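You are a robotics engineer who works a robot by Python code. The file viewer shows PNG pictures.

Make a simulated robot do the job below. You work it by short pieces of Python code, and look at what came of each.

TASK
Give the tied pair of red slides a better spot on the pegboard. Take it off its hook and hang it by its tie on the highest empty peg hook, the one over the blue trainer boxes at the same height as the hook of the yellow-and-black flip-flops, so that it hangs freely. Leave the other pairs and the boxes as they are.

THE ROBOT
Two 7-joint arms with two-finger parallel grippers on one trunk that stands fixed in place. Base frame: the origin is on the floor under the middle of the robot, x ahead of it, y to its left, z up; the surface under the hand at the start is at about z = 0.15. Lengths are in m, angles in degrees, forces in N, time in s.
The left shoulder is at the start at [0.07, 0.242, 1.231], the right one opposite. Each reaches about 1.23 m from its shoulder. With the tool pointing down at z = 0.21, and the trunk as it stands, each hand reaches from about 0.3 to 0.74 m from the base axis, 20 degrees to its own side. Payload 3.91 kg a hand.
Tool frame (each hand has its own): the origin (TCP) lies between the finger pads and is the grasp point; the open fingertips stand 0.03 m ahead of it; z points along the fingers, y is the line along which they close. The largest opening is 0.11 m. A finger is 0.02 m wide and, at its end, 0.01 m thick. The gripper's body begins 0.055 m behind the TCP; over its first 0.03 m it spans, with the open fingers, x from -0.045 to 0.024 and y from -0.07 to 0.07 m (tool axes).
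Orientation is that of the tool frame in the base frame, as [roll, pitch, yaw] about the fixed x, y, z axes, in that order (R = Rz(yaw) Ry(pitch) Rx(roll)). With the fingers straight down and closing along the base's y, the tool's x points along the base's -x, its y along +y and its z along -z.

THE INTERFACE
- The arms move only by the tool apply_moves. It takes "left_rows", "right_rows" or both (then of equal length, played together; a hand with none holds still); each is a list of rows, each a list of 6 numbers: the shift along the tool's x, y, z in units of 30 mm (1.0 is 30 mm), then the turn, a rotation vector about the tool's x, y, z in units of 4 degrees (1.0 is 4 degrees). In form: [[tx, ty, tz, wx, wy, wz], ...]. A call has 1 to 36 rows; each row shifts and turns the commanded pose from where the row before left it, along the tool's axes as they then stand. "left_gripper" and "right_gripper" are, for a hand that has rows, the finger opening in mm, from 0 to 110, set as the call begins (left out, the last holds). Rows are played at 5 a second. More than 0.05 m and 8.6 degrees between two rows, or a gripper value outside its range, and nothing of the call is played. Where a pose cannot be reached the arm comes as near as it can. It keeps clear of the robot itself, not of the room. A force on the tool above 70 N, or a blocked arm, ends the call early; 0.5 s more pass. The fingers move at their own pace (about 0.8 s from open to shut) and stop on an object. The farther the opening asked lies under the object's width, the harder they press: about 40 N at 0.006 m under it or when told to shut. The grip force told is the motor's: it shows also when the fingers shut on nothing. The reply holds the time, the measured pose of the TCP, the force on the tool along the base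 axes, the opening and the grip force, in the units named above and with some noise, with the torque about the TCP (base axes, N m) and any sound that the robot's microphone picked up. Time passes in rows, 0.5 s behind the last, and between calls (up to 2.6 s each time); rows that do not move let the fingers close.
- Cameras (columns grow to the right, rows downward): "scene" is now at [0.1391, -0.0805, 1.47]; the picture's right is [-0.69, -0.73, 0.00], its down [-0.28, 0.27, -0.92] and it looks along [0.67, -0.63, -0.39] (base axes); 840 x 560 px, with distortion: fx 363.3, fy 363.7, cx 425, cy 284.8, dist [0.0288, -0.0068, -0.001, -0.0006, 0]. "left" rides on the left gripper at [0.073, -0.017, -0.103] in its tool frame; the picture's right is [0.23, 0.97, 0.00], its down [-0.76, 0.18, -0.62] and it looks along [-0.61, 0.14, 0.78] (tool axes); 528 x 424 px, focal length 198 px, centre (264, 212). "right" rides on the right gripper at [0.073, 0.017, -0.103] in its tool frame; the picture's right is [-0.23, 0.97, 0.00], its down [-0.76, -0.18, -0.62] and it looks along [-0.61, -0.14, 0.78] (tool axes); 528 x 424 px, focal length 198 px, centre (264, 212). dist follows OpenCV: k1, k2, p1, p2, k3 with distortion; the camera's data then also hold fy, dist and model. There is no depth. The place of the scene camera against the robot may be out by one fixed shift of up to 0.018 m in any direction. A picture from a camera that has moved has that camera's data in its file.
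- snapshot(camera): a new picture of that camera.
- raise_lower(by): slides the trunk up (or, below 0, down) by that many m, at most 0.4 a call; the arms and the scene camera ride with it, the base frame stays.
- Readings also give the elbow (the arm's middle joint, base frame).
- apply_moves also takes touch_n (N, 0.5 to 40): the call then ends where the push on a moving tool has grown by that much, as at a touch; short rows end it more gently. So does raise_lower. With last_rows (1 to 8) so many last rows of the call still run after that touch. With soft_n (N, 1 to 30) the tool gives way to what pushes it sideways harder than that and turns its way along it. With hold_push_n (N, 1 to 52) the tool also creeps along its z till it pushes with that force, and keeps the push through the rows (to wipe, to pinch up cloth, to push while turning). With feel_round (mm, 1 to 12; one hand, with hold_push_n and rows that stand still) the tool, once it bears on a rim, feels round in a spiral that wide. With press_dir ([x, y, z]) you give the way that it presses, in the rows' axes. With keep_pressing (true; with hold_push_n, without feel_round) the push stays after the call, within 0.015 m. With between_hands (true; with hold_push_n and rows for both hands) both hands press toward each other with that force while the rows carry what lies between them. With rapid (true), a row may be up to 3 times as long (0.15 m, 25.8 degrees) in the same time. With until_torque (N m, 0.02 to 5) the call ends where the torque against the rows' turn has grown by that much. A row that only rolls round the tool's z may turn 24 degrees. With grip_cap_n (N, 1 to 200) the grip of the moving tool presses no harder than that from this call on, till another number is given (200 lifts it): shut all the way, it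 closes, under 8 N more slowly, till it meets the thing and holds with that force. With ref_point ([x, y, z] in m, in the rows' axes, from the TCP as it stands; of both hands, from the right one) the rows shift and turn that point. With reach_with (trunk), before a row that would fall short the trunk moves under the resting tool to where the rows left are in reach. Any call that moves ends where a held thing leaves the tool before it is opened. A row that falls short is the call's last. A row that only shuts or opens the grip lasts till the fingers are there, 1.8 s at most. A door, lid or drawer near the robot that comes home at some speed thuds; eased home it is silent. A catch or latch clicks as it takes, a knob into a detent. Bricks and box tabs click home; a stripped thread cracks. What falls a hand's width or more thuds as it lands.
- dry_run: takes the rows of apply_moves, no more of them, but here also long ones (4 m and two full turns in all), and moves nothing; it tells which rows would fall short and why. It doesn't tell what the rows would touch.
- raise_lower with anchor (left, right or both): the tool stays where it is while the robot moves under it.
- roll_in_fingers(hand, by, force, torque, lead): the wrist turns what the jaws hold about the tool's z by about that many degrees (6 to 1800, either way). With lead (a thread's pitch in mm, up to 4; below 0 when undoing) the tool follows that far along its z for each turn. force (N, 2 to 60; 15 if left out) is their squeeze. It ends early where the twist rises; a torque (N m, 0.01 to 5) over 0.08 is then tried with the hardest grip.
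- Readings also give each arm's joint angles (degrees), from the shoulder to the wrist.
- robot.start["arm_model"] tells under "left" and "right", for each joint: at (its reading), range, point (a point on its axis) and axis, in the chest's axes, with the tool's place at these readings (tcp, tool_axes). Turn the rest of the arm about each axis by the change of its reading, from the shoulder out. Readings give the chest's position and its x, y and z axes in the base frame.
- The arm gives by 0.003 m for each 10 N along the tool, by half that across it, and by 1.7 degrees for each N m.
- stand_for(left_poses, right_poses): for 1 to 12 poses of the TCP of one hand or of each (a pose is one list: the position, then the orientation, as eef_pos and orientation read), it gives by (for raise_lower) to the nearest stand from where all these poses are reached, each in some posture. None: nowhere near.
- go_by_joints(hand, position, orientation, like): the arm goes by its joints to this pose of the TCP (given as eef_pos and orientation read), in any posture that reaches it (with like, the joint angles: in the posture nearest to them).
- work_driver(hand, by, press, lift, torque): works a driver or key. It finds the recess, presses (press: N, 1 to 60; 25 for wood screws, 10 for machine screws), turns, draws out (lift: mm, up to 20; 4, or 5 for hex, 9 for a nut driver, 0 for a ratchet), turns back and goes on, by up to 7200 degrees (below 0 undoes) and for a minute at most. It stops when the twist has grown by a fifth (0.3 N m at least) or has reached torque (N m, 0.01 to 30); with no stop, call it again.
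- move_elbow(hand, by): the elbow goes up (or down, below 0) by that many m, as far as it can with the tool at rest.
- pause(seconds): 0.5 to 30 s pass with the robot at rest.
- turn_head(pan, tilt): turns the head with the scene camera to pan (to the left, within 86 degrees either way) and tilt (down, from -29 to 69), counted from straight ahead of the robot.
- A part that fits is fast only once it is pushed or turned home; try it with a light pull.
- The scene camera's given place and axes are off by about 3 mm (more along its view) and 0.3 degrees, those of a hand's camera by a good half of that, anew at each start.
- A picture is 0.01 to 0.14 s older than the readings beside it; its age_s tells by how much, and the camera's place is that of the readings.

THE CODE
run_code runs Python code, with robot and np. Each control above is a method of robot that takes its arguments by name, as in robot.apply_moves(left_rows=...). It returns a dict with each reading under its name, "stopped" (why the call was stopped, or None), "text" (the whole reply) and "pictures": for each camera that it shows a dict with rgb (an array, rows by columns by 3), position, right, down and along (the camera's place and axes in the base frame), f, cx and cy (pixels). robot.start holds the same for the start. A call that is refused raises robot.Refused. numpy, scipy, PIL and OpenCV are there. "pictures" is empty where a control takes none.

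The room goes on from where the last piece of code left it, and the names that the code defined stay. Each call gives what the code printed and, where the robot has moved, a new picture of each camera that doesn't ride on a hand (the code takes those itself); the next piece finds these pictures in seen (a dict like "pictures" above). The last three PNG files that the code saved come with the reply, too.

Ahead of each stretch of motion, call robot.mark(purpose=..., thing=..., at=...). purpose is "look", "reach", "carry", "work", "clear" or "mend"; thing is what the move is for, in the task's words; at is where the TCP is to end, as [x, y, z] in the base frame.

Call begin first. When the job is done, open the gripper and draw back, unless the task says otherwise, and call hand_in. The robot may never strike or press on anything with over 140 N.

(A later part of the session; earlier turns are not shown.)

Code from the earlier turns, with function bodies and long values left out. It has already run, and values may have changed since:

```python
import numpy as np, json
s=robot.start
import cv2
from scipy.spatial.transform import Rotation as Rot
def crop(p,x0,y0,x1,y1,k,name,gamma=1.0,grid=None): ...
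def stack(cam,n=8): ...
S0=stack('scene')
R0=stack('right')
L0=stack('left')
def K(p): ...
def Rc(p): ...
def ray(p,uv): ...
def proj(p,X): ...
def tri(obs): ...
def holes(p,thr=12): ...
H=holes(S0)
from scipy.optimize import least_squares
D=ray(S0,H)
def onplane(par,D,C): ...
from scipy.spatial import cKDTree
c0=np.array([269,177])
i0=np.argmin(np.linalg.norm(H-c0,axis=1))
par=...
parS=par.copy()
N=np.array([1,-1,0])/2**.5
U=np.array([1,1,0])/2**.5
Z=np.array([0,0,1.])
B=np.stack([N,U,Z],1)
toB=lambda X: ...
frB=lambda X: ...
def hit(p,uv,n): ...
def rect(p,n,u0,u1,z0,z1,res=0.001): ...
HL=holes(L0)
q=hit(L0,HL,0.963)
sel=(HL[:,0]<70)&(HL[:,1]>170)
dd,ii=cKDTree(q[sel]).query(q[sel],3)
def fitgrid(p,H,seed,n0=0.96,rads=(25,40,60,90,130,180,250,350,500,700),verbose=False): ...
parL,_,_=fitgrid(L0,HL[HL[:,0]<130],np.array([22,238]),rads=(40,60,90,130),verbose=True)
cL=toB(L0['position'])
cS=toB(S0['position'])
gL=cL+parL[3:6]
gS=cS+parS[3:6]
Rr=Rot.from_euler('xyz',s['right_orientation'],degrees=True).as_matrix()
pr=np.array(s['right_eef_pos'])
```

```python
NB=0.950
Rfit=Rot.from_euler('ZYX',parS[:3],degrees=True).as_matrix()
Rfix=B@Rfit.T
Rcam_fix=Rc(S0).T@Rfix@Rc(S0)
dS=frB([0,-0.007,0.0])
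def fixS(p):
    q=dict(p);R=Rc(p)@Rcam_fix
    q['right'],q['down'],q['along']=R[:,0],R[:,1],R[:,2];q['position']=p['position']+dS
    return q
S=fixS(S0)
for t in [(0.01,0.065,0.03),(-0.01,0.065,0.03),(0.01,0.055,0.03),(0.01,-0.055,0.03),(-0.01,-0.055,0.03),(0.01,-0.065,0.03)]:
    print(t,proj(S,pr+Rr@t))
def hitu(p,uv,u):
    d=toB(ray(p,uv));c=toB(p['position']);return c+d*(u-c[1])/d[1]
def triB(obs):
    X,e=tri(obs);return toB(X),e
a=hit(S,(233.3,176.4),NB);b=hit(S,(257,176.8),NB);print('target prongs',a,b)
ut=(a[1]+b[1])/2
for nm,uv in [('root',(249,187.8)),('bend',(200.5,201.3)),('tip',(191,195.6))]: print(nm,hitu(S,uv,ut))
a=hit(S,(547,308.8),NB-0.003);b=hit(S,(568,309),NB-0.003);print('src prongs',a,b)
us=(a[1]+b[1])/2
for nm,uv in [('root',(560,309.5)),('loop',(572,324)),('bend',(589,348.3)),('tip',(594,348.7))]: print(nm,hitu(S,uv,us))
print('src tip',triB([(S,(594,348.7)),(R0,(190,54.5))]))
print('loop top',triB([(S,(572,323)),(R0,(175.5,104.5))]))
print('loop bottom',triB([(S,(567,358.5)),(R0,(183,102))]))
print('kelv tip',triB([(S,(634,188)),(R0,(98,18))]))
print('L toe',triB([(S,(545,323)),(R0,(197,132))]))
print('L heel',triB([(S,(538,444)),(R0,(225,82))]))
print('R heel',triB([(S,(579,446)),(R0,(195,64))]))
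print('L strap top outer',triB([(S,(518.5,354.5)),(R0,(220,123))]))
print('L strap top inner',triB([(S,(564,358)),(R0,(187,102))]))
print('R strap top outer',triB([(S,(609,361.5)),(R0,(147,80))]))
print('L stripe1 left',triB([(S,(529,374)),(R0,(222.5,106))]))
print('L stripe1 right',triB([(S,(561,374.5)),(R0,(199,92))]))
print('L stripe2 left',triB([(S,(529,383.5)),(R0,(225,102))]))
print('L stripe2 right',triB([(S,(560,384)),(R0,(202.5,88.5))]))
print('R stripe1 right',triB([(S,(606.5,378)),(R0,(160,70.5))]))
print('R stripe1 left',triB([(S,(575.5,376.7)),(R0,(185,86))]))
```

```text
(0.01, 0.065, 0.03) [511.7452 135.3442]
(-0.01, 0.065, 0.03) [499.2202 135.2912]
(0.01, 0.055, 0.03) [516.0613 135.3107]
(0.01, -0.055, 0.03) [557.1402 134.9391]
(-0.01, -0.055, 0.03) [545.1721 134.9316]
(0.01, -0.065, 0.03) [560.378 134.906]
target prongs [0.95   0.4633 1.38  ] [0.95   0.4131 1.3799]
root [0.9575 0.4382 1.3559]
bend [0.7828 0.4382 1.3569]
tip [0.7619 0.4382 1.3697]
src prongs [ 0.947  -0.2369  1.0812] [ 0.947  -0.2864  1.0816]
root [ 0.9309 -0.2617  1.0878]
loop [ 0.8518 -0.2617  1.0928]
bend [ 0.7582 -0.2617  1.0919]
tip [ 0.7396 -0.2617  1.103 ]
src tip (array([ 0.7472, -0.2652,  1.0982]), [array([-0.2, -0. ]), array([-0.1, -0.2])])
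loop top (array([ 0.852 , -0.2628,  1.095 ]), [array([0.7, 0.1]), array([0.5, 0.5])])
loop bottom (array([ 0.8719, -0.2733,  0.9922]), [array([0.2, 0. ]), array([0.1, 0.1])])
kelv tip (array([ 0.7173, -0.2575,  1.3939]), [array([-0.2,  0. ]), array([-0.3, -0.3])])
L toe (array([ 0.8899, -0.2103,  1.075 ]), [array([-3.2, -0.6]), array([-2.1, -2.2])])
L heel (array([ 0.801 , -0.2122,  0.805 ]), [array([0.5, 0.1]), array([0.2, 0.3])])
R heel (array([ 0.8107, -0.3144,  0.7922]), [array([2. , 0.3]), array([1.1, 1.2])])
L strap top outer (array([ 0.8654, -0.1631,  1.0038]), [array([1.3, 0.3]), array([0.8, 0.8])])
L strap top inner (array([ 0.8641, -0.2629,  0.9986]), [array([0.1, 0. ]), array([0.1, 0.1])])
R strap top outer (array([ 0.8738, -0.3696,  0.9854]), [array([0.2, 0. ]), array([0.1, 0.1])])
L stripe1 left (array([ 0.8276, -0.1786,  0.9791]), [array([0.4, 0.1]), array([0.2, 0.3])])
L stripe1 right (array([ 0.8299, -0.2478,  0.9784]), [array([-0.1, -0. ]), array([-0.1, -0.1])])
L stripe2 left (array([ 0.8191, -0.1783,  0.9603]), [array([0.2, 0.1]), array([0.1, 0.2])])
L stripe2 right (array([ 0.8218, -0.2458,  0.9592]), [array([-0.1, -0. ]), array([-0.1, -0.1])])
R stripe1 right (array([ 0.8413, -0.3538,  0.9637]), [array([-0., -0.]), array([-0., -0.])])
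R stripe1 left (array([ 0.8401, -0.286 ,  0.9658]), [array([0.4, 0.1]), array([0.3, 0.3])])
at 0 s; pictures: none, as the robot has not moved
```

```python
AM=s['arm_model']
chestP=np.array(s['chest position']);chestR=np.array(s['chest axes']).T
def fk(q,hand='right',cp=None,cR=None):
    m=AM[hand];cp=chestP if cp is None else cp;cR=chestR if cR is None else cR
    R=np.eye(3);t=np.zeros(3);pts=[]
    for i in range(7):
        a=np.array(m['axis'][i]);a/=np.linalg.norm(a);p=np.array(m['point'][i])
        pts.append(R@p+t)
        Ri=Rot.from_rotvec(a*np.radians(q[i]-m['at'][i])).as_matrix()
        t=t+R@(p-Ri@p);R=R@Ri
    T=R@np.array(m['tcp'])+t;Rt=R@np.array(m['tool_axes']).T
    return cp+cR@T,cR@Rt,np.array(pts)@cR.T+cp
q0=np.array(s['right_joint angles'])
p,R,pts=fk(q0);print(p,R,toB(pts))
print(toB(fk(s['left_joint angles'],'left')[2]))
def Rtool(pitch,yaw=0,camtop=False):
    z=np.cos(np.radians(pitch))*N+np.sin(np.radians(pitch))*Z
    y=-U if camtop else U
    return Rot.from_euler('z',yaw,degrees=True).as_matrix()@np.stack([np.cross(y,z),y,z],1)
rng=np.array(AM['right']['range'])
def ik(P,R,qi,w=1e-3):
    def f(q):
        p,Rq,_=fk(q)
        return np.r_[(p-P)*10,Rot.from_matrix(Rq@R.T).as_rotvec()*3,w*np.radians(q-qi)]
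    r=least_squares(f,np.clip(qi,rng[:,0]+.1,rng[:,1]-.1),bounds=(rng[:,0],rng[:,1]))
    return r.x,np.linalg.norm(r.fun[:6])
rs=np.random.RandomState(0)
for nm,Pb in [('pre',(0.72,-0.265,1.02)),('tgt',(0.70,0.438,1.33))]:
    sol=[]
    for i in range(60):
        q,e=ik(frB(Pb),Rtool(10),rs.uniform(rng[:,0],rng[:,1]))
        if e<1e-3: sol.append(np.r_[q,toB(fk(q)[2][3])])
    sol=np.array(sol);sol=sol[np.argsort(sol[:,-1])]
    print(nm);print(np.round(sol,2))
```

```text
[ 0.4354 -0.5861  1.5025] [[-1.     -0.0004  0.0069]
 [-0.0004  1.     -0.0023]
 [-0.0068 -0.0022 -1.    ]] [[ 0.1595 -0.0613  1.2303]
 [ 0.2208 -0.1226  1.2303]
 [ 0.2996 -0.2455  1.3012]
 [ 0.5038 -0.508   1.4857]
 [ 0.5891 -0.3934  1.5662]
 [ 0.7212 -0.1072  1.6925]
 [ 0.7215 -0.107   1.6375]]
[[-0.0609  0.159   1.2304]
 [-0.1222  0.2203  1.2303]
 [-0.072   0.3549  1.3056]
 [ 0.0729  0.6502  1.4967]
 [ 0.2042  0.6014  1.582 ]
 [ 0.4596  0.4315  1.7273]
 [ 0.46    0.4315  1.6723]]
pre
[[  -3.05   -9.98   69.66  140.82   42.87  -37.84  -32.25    0.17   -0.09
     0.69]
 [  -0.76  -10.78   71.19  140.81   44.53  -39.61  -35.21    0.18   -0.07
     0.69]
 [  -7.18   -8.36   66.93  140.81 -140.78   34.74  153.73    0.15   -0.13
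     0.69]
 [ -10.51   -6.88   64.84  140.82   35.59  -32.41  -20.73    0.14   -0.16
     0.7 ]
 [   3.98  -12.22   74.39  140.81   47.3   -43.34  -40.67    0.2    -0.03
     0.7 ]
 [ -22.92   -0.02   57.46  140.82   14.49  -25.82    7.67    0.11   -0.28
     0.72]
 [ -23.89    0.61   56.93  140.82   12.29  -25.53   10.46    0.11   -0.29
     0.73]
 [  21.88  -15.12   86.91  140.81 -127.47   57.86  123.64    0.29    0.09
     0.74]
 [ -28.54    3.78   54.49  140.82    1.08  -24.83   24.51    0.1    -0.34
     0.75]
 [ -28.86    4.01   54.33  140.82    0.28  -24.82   25.52    0.1    -0.34
     0.75]
 [ -36.43    9.76   50.82  140.8   161.83   26.41 -131.23    0.1    -0.42
     0.79]
 [ -40.86   13.42   49.07  140.82  -27.34  -28.78   60.85    0.1    -0.46
     0.82]
 [  45.88  -12.9   103.84  140.81 -127.62   77.84  107.26    0.43    0.21
     0.85]
 [ -45.03   16.99   47.66  140.8   145.63   31.73 -109.33    0.11   -0.5
     0.85]
 [ -45.18   17.12   47.62  140.8   145.41   31.84 -109.01    0.11   -0.5
     0.85]
 [ -45.89   17.76   47.39  140.82  -35.63  -32.44   72.51    0.11   -0.5
     0.86]
 [ -51.65   22.85   45.94  140.8   137.54   37.43  -96.71    0.13   -0.55
     0.91]
 [  59.     -8.61  112.66  140.81   49.72  -89.17  -81.91    0.51    0.23
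     0.94]
 [ -57.28   27.87   45.02  140.82  -46.97  -42.84   91.7     0.15   -0.58
     0.96]
 [ 116.8   147.   -135.35  140.82  -50.01  -48.63   98.85    0.18   -0.62
     1.01]
 [ 116.8   147.   -135.35  140.82  -50.01  -48.63   98.85    0.18   -0.62
     1.01]
 [ 116.8   147.   -135.35  140.82  -50.01  -48.63   98.86    0.18   -0.62
     1.01]
 [ -65.32   34.77   44.69  140.81  129.23   50.68  -78.89    0.19   -0.62
     1.03]
 [ -65.88   35.24   44.7   140.81  129.05   51.22  -78.33    0.19   -0.63
     1.03]
 [ -65.96   35.31   44.69  140.82  -50.98  -51.32  101.74    0.19   -0.63
     1.03]
 [ -65.99   35.33   44.71  140.81  129.01   51.33  -78.21    0.19   -0.63
     1.03]
 [  76.41    0.66  123.13  140.81   42.55 -104.43  -96.55    0.62    0.22
     1.08]
 [  89.35   10.16  129.39  140.81   33.3  -115.   -110.87    0.68    0.16
     1.2 ]
 [  89.37   10.16  129.38  140.82 -146.7   115.     69.13    0.68    0.16
     1.2 ]
 [  39.11  115.33  -99.13  140.82  -47.38  -95.43  139.15    0.49   -0.57
     1.38]
 [  34.66  115.08  -96.    140.82  -46.71  -96.93  140.55    0.5    -0.56
     1.39]
 [  30.41  114.95  -92.98  140.81  133.96   98.31  -38.09    0.51   -0.55
     1.4 ]
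 [  16.14  115.17  -82.85  140.81  136.46  102.86  -33.43    0.54   -0.52
     1.42]
 [  14.78  115.23  -81.89  140.82  -43.28 -103.3   147.01    0.55   -0.51
     1.42]
 [ 164.34   60.    118.35  140.81  -35.2  -113.3   159.84    0.62   -0.41
     1.46]
 [ 159.53   58.6   121.17  140.81  -33.32 -115.    162.58    0.63   -0.38
     1.46]
 [ -20.46  121.4   -58.83  140.82  -33.31 -115.    162.58    0.63   -0.38
     1.46]
 [ 159.54   58.59  121.16  140.81  146.7   115.    -17.39    0.63   -0.38
     1.46]
 [ 159.52   58.58  121.17  140.81  146.7   115.    -17.39    0.63   -0.38
     1.46]
 [ 159.52   58.58  121.17  140.81  146.7   115.    -17.39    0.63   -0.38
     1.46]
 [ 159.52   58.58  121.17  140.81  146.7   115.    -17.39    0.63   -0.38
     1.46]
 [ 159.52   58.58  121.17  140.81  146.7   115.    -17.39    0.63   -0.38
     1.46]
 [ 159.52   58.58  121.17  140.81  146.7   115.    -17.39    0.63   -0.38
     1.46]]
tgt
[[  40.92  -13.    -12.13  113.2   -69.16  -68.48   22.28    0.39    0.23
     0.86]
 [  42.52   -6.81  -16.59  113.2   113.99   74.82 -154.95    0.44    0.2
     0.86]
 [  42.55   -6.74  -16.65  113.2   -65.98  -74.9    25.07    0.44    0.2
     0.86]
 [  43.37   -4.19  -18.56  113.2   -64.59  -77.52   26.31    0.46    0.19
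     0.86]
 [  39.74  -19.56   -7.53  113.2   -72.24  -61.73   19.68    0.34    0.26
     0.86]
 [  44.35   -1.42  -20.69  113.2   -63.02  -80.36   27.73    0.49    0.18
     0.87]
 [  39.32  -23.     -5.11  113.2   106.22   58.16 -161.57    0.31    0.27
     0.87]
 [  39.32  -23.     -5.1   113.2   106.22   58.16 -161.57    0.31    0.27
     0.87]
 [  39.33  -22.99   -5.12  113.2   -73.78  -58.18   18.43    0.31    0.27
     0.87]
 [  39.33  -23.     -5.11  113.2   -73.78  -58.17   18.42    0.31    0.27
     0.87]
 [  39.33  -23.     -5.11  113.2   -73.78  -58.17   18.42    0.31    0.27
     0.87]
 [  39.33  -23.     -5.11  113.2   -73.78  -58.17   18.42    0.31    0.27
     0.87]
 [  44.61   -0.71  -21.24  113.2   117.4    81.08 -151.88    0.49    0.18
     0.87]
 [  44.7    -0.53  -21.39  113.2   -62.5   -81.27   28.21    0.49    0.18
     0.87]
 [  47.17    5.1   -26.05  113.2   -58.96  -87.04   31.46    0.54    0.15
     0.89]
 [  50.04   10.35  -30.87  113.2   -55.23  -92.43   34.95    0.58    0.13
     0.91]
 [  56.85   19.45  -40.98  113.2   -47.2  -101.85   42.56    0.65    0.08
     0.97]
 [  59.64   22.28  -44.83  113.2   135.9   104.81 -134.46    0.67    0.07
     1.  ]
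 [  60.2    22.79  -45.58  113.2   136.51  105.35 -133.87    0.67    0.07
     1.  ]
 [  60.35   22.92  -45.78  113.2   136.67  105.49 -133.72    0.67    0.07
     1.  ]
 [  62.02   24.34  -47.99  113.2   -41.55 -107.     47.99    0.68    0.06
     1.02]
 [  62.4    24.65  -48.5   113.2   -41.14 -107.34   48.38    0.69    0.06
     1.02]
 [  73.98   31.61  -63.17  113.2   -29.14 -115.     60.01    0.73    0.03
     1.11]
 [  73.98   31.61  -63.17  113.2   -29.13 -115.     60.01    0.73    0.03
     1.11]
 [  73.98   31.61  -63.17  113.2   -29.13 -115.     60.01    0.73    0.03
     1.11]
 [  73.98   31.61  -63.17  113.2   -29.13 -115.     60.01    0.73    0.03
     1.11]
 [  73.98   31.61  -63.17  113.2   -29.13 -115.     60.01    0.73    0.03
     1.11]
 [  73.98   31.61  -63.17  113.2   -29.13 -115.     60.01    0.73    0.03
     1.11]
 [  73.98   31.61  -63.17  113.2   -29.13 -115.     60.01    0.73    0.03
     1.11]
 [  73.98   31.61  -63.17  113.2   -29.13 -115.     60.01    0.73    0.03
     1.11]
 [  73.98   31.61  -63.17  113.2   -29.13 -115.     60.01    0.73    0.03
     1.11]
 [ 128.27   26.14 -128.96  113.2    29.13 -115.    116.94    0.66    0.01
     1.52]
 [ 128.27   26.15 -128.97  113.21 -150.87  115.    -63.06    0.66    0.01
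     1.52]
 [ 128.27   26.15 -128.97  113.21 -150.87  115.    -63.06    0.66    0.01
     1.52]
 [ 129.54   25.18 -130.61  113.2    30.7  -114.2   118.46    0.65    0.02
     1.53]
 [ 141.22   12.5  -147.    113.21 -133.85  102.9   -46.61    0.54    0.06
     1.63]]
at 0 s; pictures: none, as the robot has not moved
```

```python
from scipy.spatial.transform import Slerp
def pose(r,h='right'): return np.array(r[h+'_eef_pos']),Rot.from_euler('xyz',r[h+'_orientation'],degrees=True).as_matrix()
def rows_from(poses):
    rows=[]
    for (p0,Ra),(p1,Rb) in zip(poses[:-1],poses[1:]):
        rows.append(list(map(float,np.r_[Ra.T@(p1-p0)/0.03,np.degrees(Rot.from_matrix(Ra.T@Rb).as_rotvec())/4])))
    return rows
def lin(a,b,n):
    sl=Slerp([0,1],Rot.from_matrix([a[1],b[1]]))
    return [(a[0]+(b[0]-a[0])*t,sl(t).as_matrix()) for t in np.linspace(0,1,n+1)[1:]]
def eul(R): return list(map(float,Rot.from_matrix(R).as_euler('xyz',degrees=True)))
cur=pose(s)
pre=(frB((0.72,-0.265,1.0)),Rtool(15))
ps=[cur]+lin(cur,pre,24)
ps=[(p-N*0.1*np.sin(np.pi*i/24),R) for i,(p,R) in enumerate(ps)]
d=robot.dry_run(right_rows=rows_from(ps));print(d)
PP=[list(frB(b))+eul(Rtool(15)) for b in [(0.84,-0.265,1.03),(0.65,-0.265,1.05),(0.65,-0.12,1.08),(0.65,0.1,1.17),(0.66,0.438,1.33),(0.85,0.438,1.32)]]
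print(robot.stand_for(right_poses=[list(map(float,p)) for p in PP]))
print('kelv R heel',triB([(S,(591,311.5)),(R0,(148,97))]))
print('kelv L heel',triB([(S,(551,300.5)),(R0,(187,127))]))
print('kelv R text',triB([(S,(589.5,297.5)),(R0,(148,108))]))
crop(S0,340,130,510,420,4,'a.png',0.7,10)
crop(S0,500,380,840,560,4,'b.png',0.6,20)
```

```text
{'stopped': None, 'text': 'right hand would fall short: row 9, 10, 11, 12, 13, 14, 15, 16, 17, 18, 19, 20, 21, 22, 23, 24 (row 9: joint 4 at its end (1 is at the shoulder); short by 0.011 m and 2.0 degrees; another posture of the arm reaches the last pose; with reach_with the robot looks for a place from which the rows are in reach)', 'right hand would fall short': 'row 9, 10, 11, 12, 13, 14, 15, 16, 17, 18, 19, 20, 21, 22, 23, 24 (row 9: joint 4 at its end (1 is at the shoulder); short by 0.011 m and 2.0 degrees; another posture of the arm reaches the last pose; with reach_with the robot looks for a place from which the rows are in reach)', 'pictures': {}}
{'stopped': None, 'text': 'by: 0.2', 'by': 0.2, 'pictures': {}}
kelv R heel (array([ 0.8612, -0.3065,  1.1188]), [array([ 2.9, -0. ]), array([2.5, 2.2])])
kelv L heel (array([ 0.8666, -0.217 ,  1.1403]), [array([0.8, 0.1]), array([0.6, 0.6])])
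kelv R text (array([ 0.8692, -0.2964,  1.1477]), [array([0.5, 0. ]), array([0.4, 0.4])])
at 0 s; pictures: scene, a.png, b.png
```

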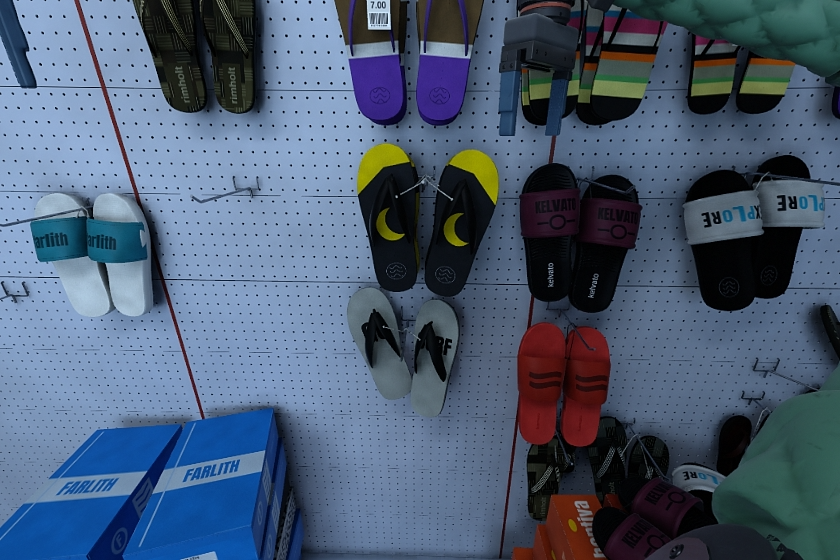

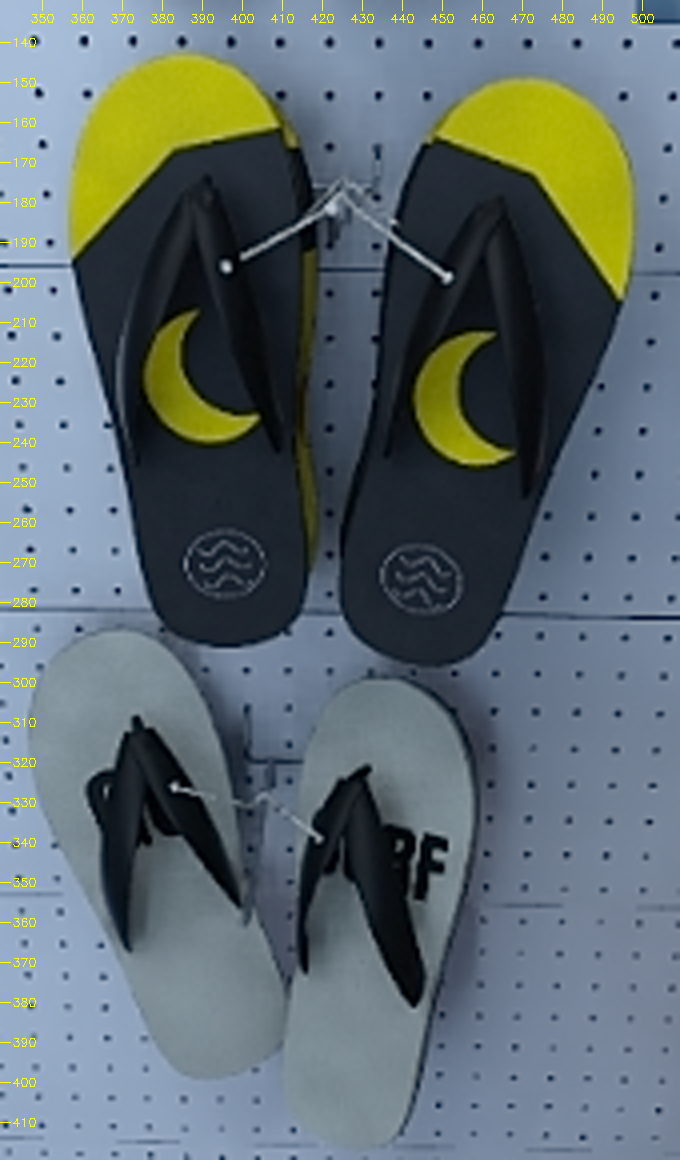

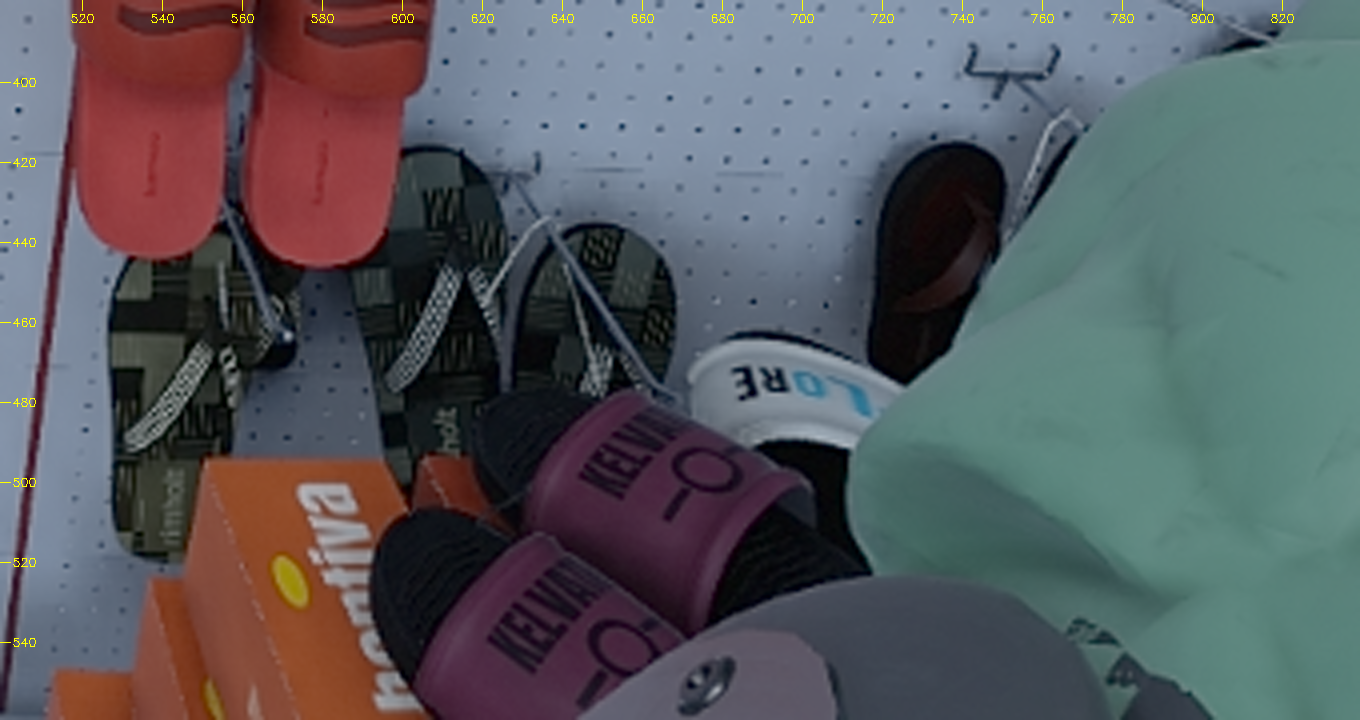

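```python
crop(R0,100,0,330,110,6,'a.png',0.7,10)
print('box corner',triB([(S,(596,494.5)),(R0,(200,43))]),triB([(S,(551,494)),(R0,(228,61))]))
print('yellow dot',triB([(S,(572,525)),(R0,(229.5,35))]))
print('kelv toe on box',triB([(S,(597,515)),(R0,(215,25))]))
print('grey hook tip',triB([(S,(401.5,359)),(L0,(62,13.5))]))
print('grey tie',triB([(S,(383.5,326.3)),(L0,(56,76))]),triB([(S,(419.5,339)),(L0,(28,35.5))]))
print('blue box',triB([(S,(273,408)),(L0,(183,148))]),triB([(S,(185,423)),(L0,(218,180))]))
def simpath(qa,qb,n=21,dz=0):
    out=[]
    for t in np.linspace(0,1,n):
        p,R,pts=fk(qa+(qb-qa)*t,cp=chestP+[0,0,dz]);out.append(np.r_[toB(p),toB(pts[5]),toB(pts[3]),toB(R[:,2])])
    return np.array(out)
def dev(o):
    a,b=o[0,:3],o[-1,:3];d=(b-a)/np.linalg.norm(b-a)
    t=np.clip((o[:,:3]-a)@d,0,np.linalg.norm(b-a))
    return np.linalg.norm(o[:,:3]-a-t[:,None]*d,axis=1).max()
for dz in (0,0.2):
    sol=[]
    for i in range(80):
        q,e=ik(frB((0.72,-0.265,1.0-dz)),Rtool(15),rs.uniform(rng[:,0],rng[:,1]))
        if e<1e-3:
            o=simpath(q0,q)
            sol.append(np.r_[q,o[-1,6:9],dev(o),o[:,0].max(),o[:,3].max()])
    sol=np.array(sol);sol=sol[np.argsort(sol[:,-3])]
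    np.set_printoptions(linewidth=200)
    print(dz);print(np.round(sol[:40],2))
```

```text
84   61.08  -74.22  -77.4     0.41    0.21    0.84    0.13    0.77    0.72]
 [  -6.59  112.92  -67.39  137.85  -42.76 -115.    152.13    0.61   -0.46    1.41    0.17    0.88    0.81]
 [  53.13  -11.5   112.08  137.84   59.24  -82.74  -82.39    0.47    0.23    0.9     0.18    0.76    0.72]
 [  14.61  110.82  -83.11  137.85  -47.74 -108.82  145.53    0.56   -0.51    1.38    0.18    0.89    0.81]
 [  14.76  110.81  -83.23  137.85  -47.77 -108.77  145.49    0.56   -0.51    1.38    0.18    0.89    0.81]
 [  29.79  110.71  -94.69  137.85  -50.52 -104.47  141.61    0.53   -0.55    1.36    0.19    0.89    0.81]
 [  42.57  111.49 -104.33  137.85  -52.64 -100.57  138.44    0.5    -0.57    1.35    0.2     0.89    0.81]
 [  45.54  111.79 -106.54  137.85  -53.13  -99.6   137.69    0.5    -0.58    1.34    0.2     0.89    0.81]
 [  59.92   -8.45  116.86  137.84   57.26  -89.44  -86.53    0.51    0.23    0.95    0.21    0.75    0.72]
 [  59.54  113.95 -116.6   137.85  -55.38  -94.53  134.02    0.46   -0.6     1.31    0.21    0.89    0.8 ]
 [  56.48  113.38 -114.46  137.85  125.12   95.71  -45.13    0.47   -0.6     1.32    0.22    0.87    0.8 ]
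 [  56.09  113.31 -114.18  137.85  125.18   95.86  -45.03    0.47   -0.6     1.32    0.23    0.87    0.8 ]
 [ -19.13   -4.87   58.78  137.85   28.59  -17.88  -10.58    0.1    -0.23    0.71    0.26    0.87    0.79]
 [ -33.81    5.72   49.95  137.83  150.64   18.01 -124.41    0.08   -0.38    0.77    0.26    0.78    0.8 ]
 [  90.89  125.4  -134.76  137.85  -60.51  -77.28  123.26    0.34   -0.65    1.2     0.26    0.88    0.78]
 [  30.13  110.74  -94.95  137.85  129.43  104.36  -38.46    0.53   -0.55    1.36    0.26    0.87    0.81]
 [ -35.15    6.86   49.24  137.83  146.41   18.99 -119.38    0.08   -0.39    0.78    0.26    0.78    0.8 ]
 [ -23.15   -2.32   56.2   137.85   14.45  -15.99    5.73    0.09   -0.27    0.72    0.27    0.88    0.8 ]
 [ -66.     36.83   40.23  137.85  -62.48  -54.79  110.03    0.2    -0.63    1.03    0.28    0.93    0.81]
 [ -26.73    0.19   53.99  137.85   -0.8   -15.43   22.96    0.09   -0.3     0.74    0.28    0.9     0.8 ]
 [  15.98  110.78  -84.16  137.85  132.    108.42  -34.82    0.56   -0.52    1.38    0.28    0.87    0.81]
 [  30.81  -16.89   95.45  137.85 -117.55   61.81  109.75    0.32    0.15    0.77    0.28    0.86    0.72]
 [ -27.05    0.42   53.8   137.85   -2.2   -15.44   24.53    0.08   -0.31    0.74    0.28    0.9     0.8 ]
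 [ -28.3     1.35   53.05  137.85   -7.69  -15.59   30.73    0.08   -0.32    0.74    0.28    0.91    0.8 ]
 [ -40.92   12.02   46.42  137.84  132.94   24.37 -102.36    0.09   -0.45    0.82    0.29    0.79    0.8 ]
 [ -32.49    4.63   50.66  137.85  -24.74  -17.2    50.19    0.08   -0.36    0.76    0.29    0.92    0.8 ]
 [ -42.65   13.64   45.66  137.84  130.16   26.24  -98.49    0.09   -0.47    0.83    0.29    0.79    0.8 ]
 [ -39.22   10.46   47.2   137.85  -43.8   -22.64   73.3     0.09   -0.43    0.81    0.3     0.93    0.8 ]
 [  -6.6   112.94  -67.39  137.85  137.26  115.    -27.84    0.61   -0.46    1.41    0.31    0.86    0.81]
 [ 111.42  140.77 -139.73  137.85  -62.55  -57.77  111.9     0.22   -0.64    1.06    0.32    0.86    0.75]
 [ 117.9   146.94 -139.59  137.85  -62.12  -50.11  106.94    0.18   -0.61    1.      0.35    0.85    0.74]
 [ 117.95  146.99 -139.59  137.85  -62.11  -50.04  106.89    0.18   -0.61    1.      0.35    0.85    0.74]
 [ 117.96  147.   -139.59  137.85  -62.11  -50.03  106.88    0.18   -0.61    1.      0.35    0.85    0.74]
 [ 117.96  147.   -139.59  137.85  -62.11  -50.03  106.88    0.18   -0.61    1.      0.35    0.85    0.74]
 [ 117.96  147.   -139.59  137.85  -62.11  -50.03  106.88    0.18   -0.61    1.      0.35    0.85    0.74]]
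0.2
[[  21.3   -22.51   97.05  119.19   87.13  -53.46  -96.09    0.23    0.13    0.75    0.16    0.86    0.8 ]
 [  29.22  -21.07  105.03  119.19   83.46  -61.47  -96.87    0.28    0.16    0.77    0.17    0.85    0.78]
 [ -20.11  -12.31   55.27  119.18  139.63  -11.71 -128.01    0.04   -0.18    0.72    0.21    0.85    0.86]
 [ -18.85  -13.14   56.54  119.18  133.49  -12.81 -122.55    0.05   -0.17    0.72    0.21    0.85    0.86]
 [ -27.99   89.08  -47.28  119.2   -53.28 -113.75  146.      0.61   -0.5     1.19    0.22    0.94    0.86]
 [  -4.28   89.28  -71.25  119.2   -52.95 -114.09  146.28    0.61   -0.5     1.19    0.22    0.93    0.87]
 [  -3.44   89.29  -72.1   119.2   -52.95 -114.1   146.29    0.61   -0.5     1.19    0.22    0.93    0.87]
 [  10.8    89.32  -86.45  119.2   -52.8  -114.25  146.41    0.61   -0.5     1.19    0.22    0.93    0.87]
 [  25.62   89.31 -101.39  119.2   -52.65 -114.4   146.54    0.61   -0.5     1.19    0.22    0.92    0.87]
 [  65.09   88.92 -141.33  119.2   -52.06 -115.    147.05    0.62   -0.49    1.19    0.22    0.9     0.87]
 [  40.68   89.24 -116.59  119.2   -52.48 -114.58  146.69    0.61   -0.49    1.19    0.23    0.91    0.87]
 [  53.55   89.12 -129.6   119.2   -52.3  -114.76  146.84    0.61   -0.49    1.19    0.23    0.91    0.87]
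 [ -66.     85.17   -6.51  119.2   -56.57 -110.11  143.25    0.58   -0.52    1.18    0.23    0.95    0.86]
 [ -66.     66.02    6.5   119.2   -68.99  -91.77  133.7     0.44   -0.6     1.11    0.25    0.97    0.86]
 [  49.97  -11.46  125.98  119.19   72.71  -84.72 -101.96    0.45    0.21    0.87    0.26    0.8     0.72]
 [ -63.38   57.47   10.01  119.2   -73.58  -82.98  130.72    0.38   -0.62    1.07    0.27    0.98    0.86]
 [ -62.     53.37   11.67  119.2   -75.66  -78.65  129.52    0.35   -0.62    1.05    0.27    0.98    0.86]
 [ -61.62   52.28   12.12  119.2   -76.21  -77.5   129.22    0.34   -0.62    1.04    0.27    0.98    0.86]
 [ -55.95   37.51   18.42  119.2   -83.52  -61.32  126.14    0.23   -0.6     0.96    0.29    1.      0.86]
 [  35.53   89.28 -111.38  119.2   127.46  114.51  -33.35    0.61   -0.5     1.19    0.3     0.95    0.87]
 [ -30.6    -3.54   44.64  119.2    42.25   12.    -24.36    0.04   -0.3     0.75    0.31    0.93    0.86]
 [ -27.32   -6.66   47.96  119.2    17.54    9.54   -1.73    0.04   -0.26    0.74    0.31    0.96    0.86]
 [ -26.2    -7.65   49.11  119.2     7.21    9.19    7.91    0.04   -0.24    0.74    0.32    0.97    0.86]
 [   9.74   89.33  -85.38  119.2   127.2   114.24  -33.58    0.61   -0.5     1.19    0.32    0.94    0.87]
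 [   9.48   89.33  -85.12  119.2   127.2   114.24  -33.58    0.61   -0.5     1.19    0.32    0.94    0.87]
 [ -25.54   -8.21   49.77  119.2     1.1     9.12   13.62    0.04   -0.24    0.73    0.32    0.98    0.86]
 [ -24.88   -8.75   50.43  119.21   -5.04    9.16   19.37    0.04   -0.23    0.73    0.32    0.99    0.86]
 [   7.59   89.33  -83.22  119.2   127.18  114.22  -33.59    0.61   -0.5     1.19    0.32    0.94    0.87]
 [ -22.81  -10.38   52.53  119.21  -22.83    9.84   35.96    0.04   -0.21    0.73    0.32    1.      0.86]
 [ -44.32   14.34   30.61  119.19  -98.02  -34.04  126.64    0.09   -0.47    0.84    0.32    1.02    0.86]
 [ -43.83   13.55   31.11  119.19  -98.74  -33.06  126.9     0.08   -0.46    0.83    0.32    1.02    0.86]
 [ -42.25   11.07   32.73  119.19 -101.23  -29.96  127.94    0.07   -0.44    0.82    0.33    1.03    0.86]
 [ -45.42   16.17   29.5   119.19   83.53   36.27  -53.84    0.1    -0.48    0.85    0.33    0.89    0.86]
 [ -34.38    0.55   40.78  119.19 -119.98  -16.71  140.44    0.04   -0.34    0.77    0.33    1.04    0.86]
 [ -49.23   23.06   25.55  119.19   88.46   44.6   -54.74    0.13   -0.53    0.88    0.34    0.88    0.86]
 [ -51.99   28.63   22.66  119.19   91.78   51.15  -54.72    0.17   -0.56    0.92    0.35    0.88    0.86]
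 [ -59.49   46.36   14.59  119.19  100.87   71.11  -52.21    0.29   -0.61    1.01    0.36    0.89    0.86]
 [  70.63   10.68  147.    119.19   53.21 -113.82 -116.77    0.65    0.14    1.03    0.42    0.74    0.72]
 [  70.63   10.68  147.    119.19   53.21 -113.82 -116.77    0.65    0.14    1.03    0.42    0.74    0.72]
 [  53.4    -8.86  129.44  119.2  -109.54   89.06   76.6     0.48    0.21    0.89    0.53    0.81    0.72]]
at 0 s; pictures: a.png
```

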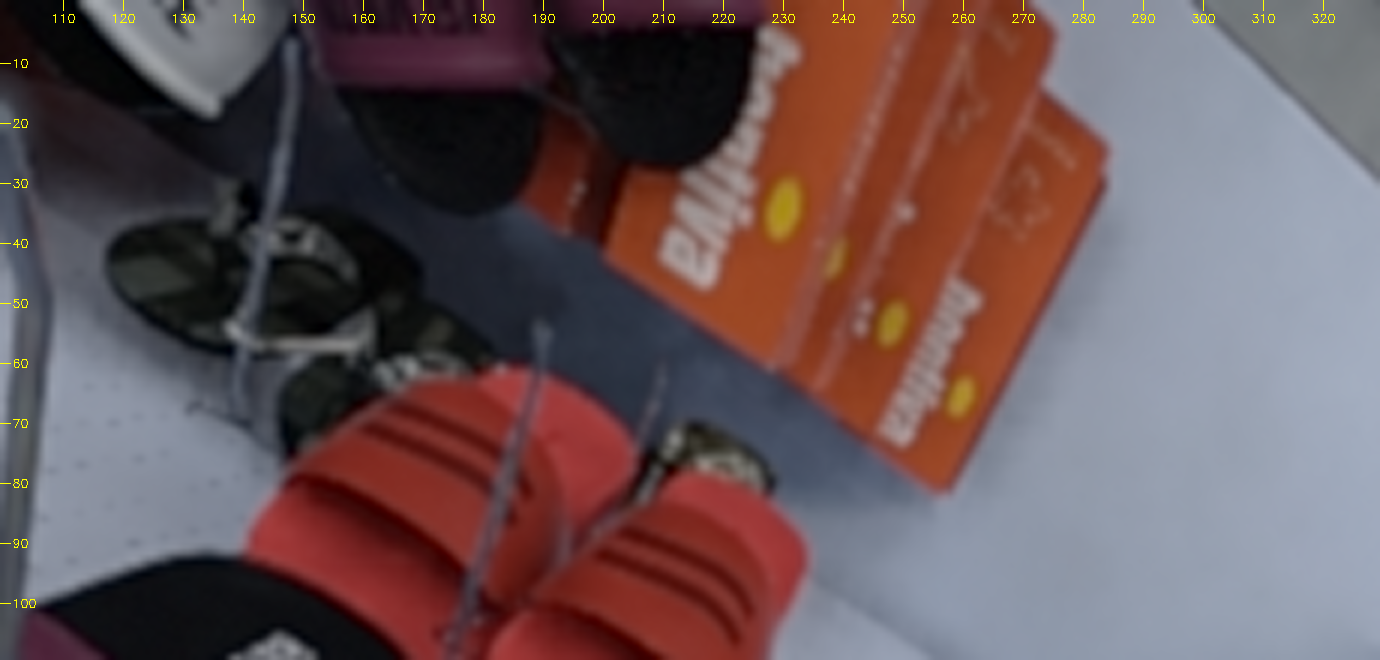

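```python
print('box corner',triB([(S,(596,494.5)),(R0,(200,43))]),triB([(S,(551,494)),(R0,(228,61))]))
print('yellow dot',triB([(S,(572,525)),(R0,(229.5,35))]))
print('kelv toe on box',triB([(S,(597,515)),(R0,(215,25))]))
print('grey hook tip',triB([(S,(401.5,359)),(L0,(62,13.5))]))
print('grey tie',triB([(S,(383.5,326.3)),(L0,(56,76))]),triB([(S,(419.5,339)),(L0,(28,35.5))]))
print('blue box',triB([(S,(273,408)),(L0,(183,148))]),triB([(S,(185,423)),(L0,(218,180))]))
for qi in ([20,-18,88,138,65,-52,-66],[0,-14,72,138,60,-33,-50],[35,-16,98,138,62,-66,-72]):
    q,e=ik(frB((0.72,-0.265,1.0)),Rtool(15),np.array(qi,float))
    o=simpath(q0,q,11);print(np.round(q),dev(o));print(np.round(o,2))
```

```text
box corner (array([ 0.7599, -0.3441,  0.7014]), [array([-0.1, -0. ]), array([-0. , -0.1])]) (array([ 0.7535, -0.2399,  0.7058]), [array([0., 0.]), array([0., 0.])])
yellow dot (array([ 0.6878, -0.2661,  0.6999]), [array([0.4, 0.1]), array([0.1, 0.2])])
kelv toe on box (array([ 0.6897, -0.3124,  0.731 ]), [array([-0.1, -0. ]), array([-0.1, -0.1])])
grey hook tip (array([0.7525, 0.0974, 1.0611]), [array([-0.8,  0.8]), array([-1.4, -0.6])])
grey tie (array([0.8731, 0.1478, 1.0664]), [array([-0.3,  0.3]), array([-0.5, -0.1])]) (array([0.8656, 0.0662, 1.0395]), [array([-0.2,  0.3]), array([-0.5, -0.2])])
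blue box (array([0.8971, 0.4544, 0.802 ]), [array([-2.2,  1.6]), array([-1.6, -0.2])]) (array([0.8786, 0.6691, 0.7733]), [array([ 1.4, -0.8]), array([0.7, 0. ])])
[ 21. -17.  88. 138.  62. -53. -65.] 0.08898407553207735
[[ 0.72 -0.11  1.5   0.72 -0.11  1.69  0.5  -0.51  1.49  0.01  0.   -1.  ]
 [ 0.74 -0.07  1.47  0.72 -0.12  1.66  0.57 -0.51  1.38  0.08  0.26 -0.96]
 [ 0.75 -0.05  1.46  0.73 -0.15  1.62  0.62 -0.49  1.27  0.12  0.52 -0.84]
 [ 0.76 -0.04  1.45  0.73 -0.18  1.57  0.64 -0.45  1.16  0.15  0.76 -0.64]
 [ 0.77 -0.05  1.44  0.73 -0.22  1.51  0.65 -0.4   1.04  0.19  0.92 -0.36]
 [ 0.78 -0.08  1.42  0.74 -0.26  1.43  0.63 -0.33  0.94  0.26  0.96 -0.05]
 [ 0.8  -0.12  1.38  0.73 -0.29  1.34  0.59 -0.25  0.86  0.38  0.9   0.23]
 [ 0.81 -0.17  1.31  0.71 -0.31  1.23  0.53 -0.16  0.79  0.54  0.73  0.42]
 [ 0.8  -0.21  1.22  0.67 -0.31  1.13  0.45 -0.07  0.74  0.72  0.5   0.49]
 [ 0.78 -0.25  1.11  0.61 -0.29  1.03  0.36  0.02  0.73  0.87  0.24  0.43]
 [ 0.72 -0.26  1.    0.54 -0.27  0.95  0.27  0.1   0.74  0.97  0.    0.26]]
[  1. -14.  73. 138.  57. -34. -49.] 0.17491166437438987
[[ 0.72 -0.11  1.5   0.72 -0.11  1.69  0.5  -0.51  1.49  0.01  0.   -1.  ]
 [ 0.75 -0.06  1.45  0.74 -0.11  1.63  0.57 -0.51  1.38  0.06  0.24 -0.97]
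 [ 0.77 -0.02  1.41  0.76 -0.12  1.58  0.62 -0.49  1.27  0.08  0.49 -0.87]
 [ 0.79  0.    1.38  0.77 -0.13  1.51  0.64 -0.46  1.16  0.11  0.72 -0.69]
 [ 0.8   0.01  1.36  0.77 -0.16  1.44  0.63 -0.42  1.04  0.15  0.88 -0.44]
 [ 0.82 -0.    1.33  0.77 -0.19  1.37  0.6  -0.37  0.93  0.25  0.96 -0.17]
 [ 0.83 -0.04  1.3   0.76 -0.21  1.28  0.54 -0.31  0.84  0.39  0.92  0.09]
 [ 0.83 -0.09  1.24  0.73 -0.24  1.19  0.47 -0.25  0.76  0.57  0.78  0.28]
 [ 0.82 -0.15  1.17  0.68 -0.26  1.1   0.37 -0.18  0.71  0.75  0.55  0.37]
 [ 0.79 -0.21  1.09  0.62 -0.26  1.02  0.27 -0.11  0.69  0.89  0.28  0.35]
 [ 0.72 -0.27  1.    0.54 -0.27  0.95  0.17 -0.04  0.7   0.97  0.    0.26]]
[ 35. -16.  99. 138.  62. -66. -72.] 0.10093803336329421
[[ 0.72 -0.11  1.5   0.72 -0.11  1.69  0.5  -0.51  1.49  0.01  0.   -1.  ]
 [ 0.73 -0.08  1.49  0.71 -0.13  1.67  0.57 -0.51  1.38  0.1   0.26 -0.96]
 [ 0.73 -0.07  1.49  0.7  -0.17  1.65  0.61 -0.49  1.27  0.16  0.54 -0.83]
 [ 0.74 -0.08  1.49  0.7  -0.22  1.61  0.65 -0.45  1.16  0.21  0.77 -0.6 ]
 [ 0.75 -0.1   1.49  0.7  -0.28  1.55  0.66 -0.39  1.06  0.25  0.92 -0.3 ]
 [ 0.76 -0.14  1.47  0.7  -0.32  1.46  0.65 -0.31  0.96  0.31  0.95  0.02]
 [ 0.77 -0.19  1.42  0.69 -0.36  1.36  0.63 -0.22  0.89  0.41  0.86  0.3 ]
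 [ 0.79 -0.24  1.35  0.68 -0.36  1.25  0.58 -0.12  0.83  0.55  0.67  0.49]
 [ 0.79 -0.27  1.24  0.65 -0.35  1.14  0.52 -0.01  0.79  0.71  0.43  0.55]
 [ 0.77 -0.28  1.12  0.6  -0.31  1.04  0.44  0.08  0.78  0.86  0.19  0.47]
 [ 0.72 -0.27  1.    0.54 -0.27  0.95  0.35  0.17  0.79  0.97  0.    0.26]]
at 0 s; pictures: none, as the robot has not moved
```

```python
from scipy.optimize import minimize
PITCH=12
preB=np.array([0.68,-0.268,1.003])
qpre,e=ik(frB(preB-[0,0,0.2]),Rtool(PITCH),np.array([-40,6,38,122,70,25,-48.]),w=3e-3)
print(np.round(qpre,1),e,toB(fk(qpre,cp=chestP+[0,0,.2])[2][3]),fk(qpre,cp=chestP+[0,0,.2])[2][3])
def cost(qv,show=False):
    A=simpath(q0,qv,9,0);C=simpath(qv,qpre,11,0.2)
    c=0
    for o in (A,C):
        c+=np.linalg.norm(np.diff(o[:,:3],axis=0),axis=1).sum()
        c+=30*max(dev(o)-0.09,0)
        c+=30*max(min(o[0,2],o[-1,2])-0.01-o[:,2].min(),0)
        c+=5*np.clip(o[:,6]-0.54,0,None).sum()
        c+=0.1*np.linalg.norm(np.diff(o[:,9:12],axis=0),axis=1).sum()
    limA=np.maximum(0.725-0.2*np.linspace(0,1,9),0.58)
    c+=5*np.clip(A[:,0]-limA,0,None).sum()+5*np.clip(A[:,3]-limA,0,None).sum()
    limC=np.where(C[:,2]>1.25,0.60,0.60+(1.25-C[:,2])*0.4)
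    c+=5*np.clip(C[:,0]-limC,0,None).sum()+5*np.clip(C[:,3]-0.58,0,None).sum()
    c+=0.004*(np.linalg.norm(qv-q0)+np.linalg.norm(qv-qpre))
    if show: print(np.round(A,2),dev(A));print(np.round(C,2),dev(C))
    return c
best=None
for t in (0.25,0.5,0.7):
    r=minimize(cost,q0+(qpre-q0)*t+[-10,0,0,15,0,0,0],method='Powell',bounds=[(a+6,b-6) for a,b in rng],options=dict(maxfev=700))
    r=minimize(cost,r.x,method='Nelder-Mead',bounds=[(a+6,b-6) for a,b in rng],options=dict(maxfev=500))
    print(t,r.fun,np.round(r.x))
    if best is None or r.fun<best.fun: best=r
qv=best.x;cost(qv,True)
print(proj(S,R0['position']))
```

```text
[-41.5   1.5  37.5 123.3  73.9  20.1 -50.7] 1.5466400827284247e-06 [ 0.0094 -0.3857  1.0062] [-0.2661 -0.2794  1.0062]
0.25 16.267460118937013 [  7. 141.  11. 138. 141. -63.   2.]
0.5 8.085131913245082 [-24.  -5.   7. 138. 158. -11. -58.]
0.7 8.060751463001552 [-23.  -5.   6. 138. 158. -10. -42.]
[[ 0.72 -0.11  1.5   0.72 -0.11  1.69  0.5  -0.51  1.49  0.01  0.   -1.  ]
 [ 0.75 -0.02  1.37  0.79 -0.08  1.54  0.59 -0.5   1.36 -0.24  0.27 -0.93]
 [ 0.73  0.05  1.25  0.82 -0.04  1.39  0.63 -0.48  1.22 -0.48  0.51 -0.71]
 [ 0.69  0.11  1.17  0.81 -0.02  1.24  0.62 -0.45  1.07 -0.64  0.68 -0.37]
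 [ 0.64  0.16  1.12  0.76  0.01  1.11  0.57 -0.42  0.94 -0.63  0.78  0.03]
 [ 0.61  0.18  1.09  0.69  0.03  1.01  0.47 -0.38  0.82 -0.44  0.81  0.4 ]
 [ 0.58  0.19  1.07  0.6   0.05  0.95  0.35 -0.33  0.75 -0.11  0.77  0.63]
 [ 0.57  0.18  1.04  0.52  0.06  0.91  0.2  -0.28  0.71  0.28  0.67  0.69]
 [ 0.56  0.17  1.    0.44  0.06  0.89  0.06 -0.22  0.72  0.63  0.54  0.56]] 0.08999999919761205
[[ 0.56  0.17  1.2   0.44  0.06  1.09  0.06 -0.22  0.92  0.63  0.54  0.56]
 [ 0.58  0.14  1.16  0.45  0.04  1.07  0.05 -0.23  0.93  0.69  0.56  0.46]
 [ 0.6   0.12  1.12  0.46  0.01  1.05  0.05 -0.25  0.93  0.76  0.55  0.36]
 [ 0.62  0.08  1.08  0.47 -0.02  1.03  0.04 -0.27  0.94  0.82  0.51  0.27]
 [ 0.64  0.04  1.05  0.47 -0.05  1.02  0.04 -0.29  0.95  0.87  0.45  0.19]
 [ 0.65 -0.01  1.03  0.48 -0.08  1.    0.03 -0.3   0.96  0.92  0.38  0.14]
 [ 0.66 -0.06  1.01  0.48 -0.12  0.99  0.03 -0.32  0.96  0.95  0.29  0.11]
 [ 0.67 -0.11  1.    0.49 -0.15  0.98  0.02 -0.34  0.97  0.97  0.2   0.1 ]
 [ 0.68 -0.17  0.99  0.49 -0.19  0.97  0.02 -0.35  0.98  0.99  0.12  0.12]
 [ 0.68 -0.22  1.    0.49 -0.23  0.97  0.01 -0.37  0.99  0.99  0.05  0.15]
 [ 0.68 -0.27  1.    0.49 -0.27  0.96  0.01 -0.39  1.01  0.98  0.    0.21]] 0.08999998925674187
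[592.8367   6.0389]
at 0 s; pictures: none, as the robot has not moved
```

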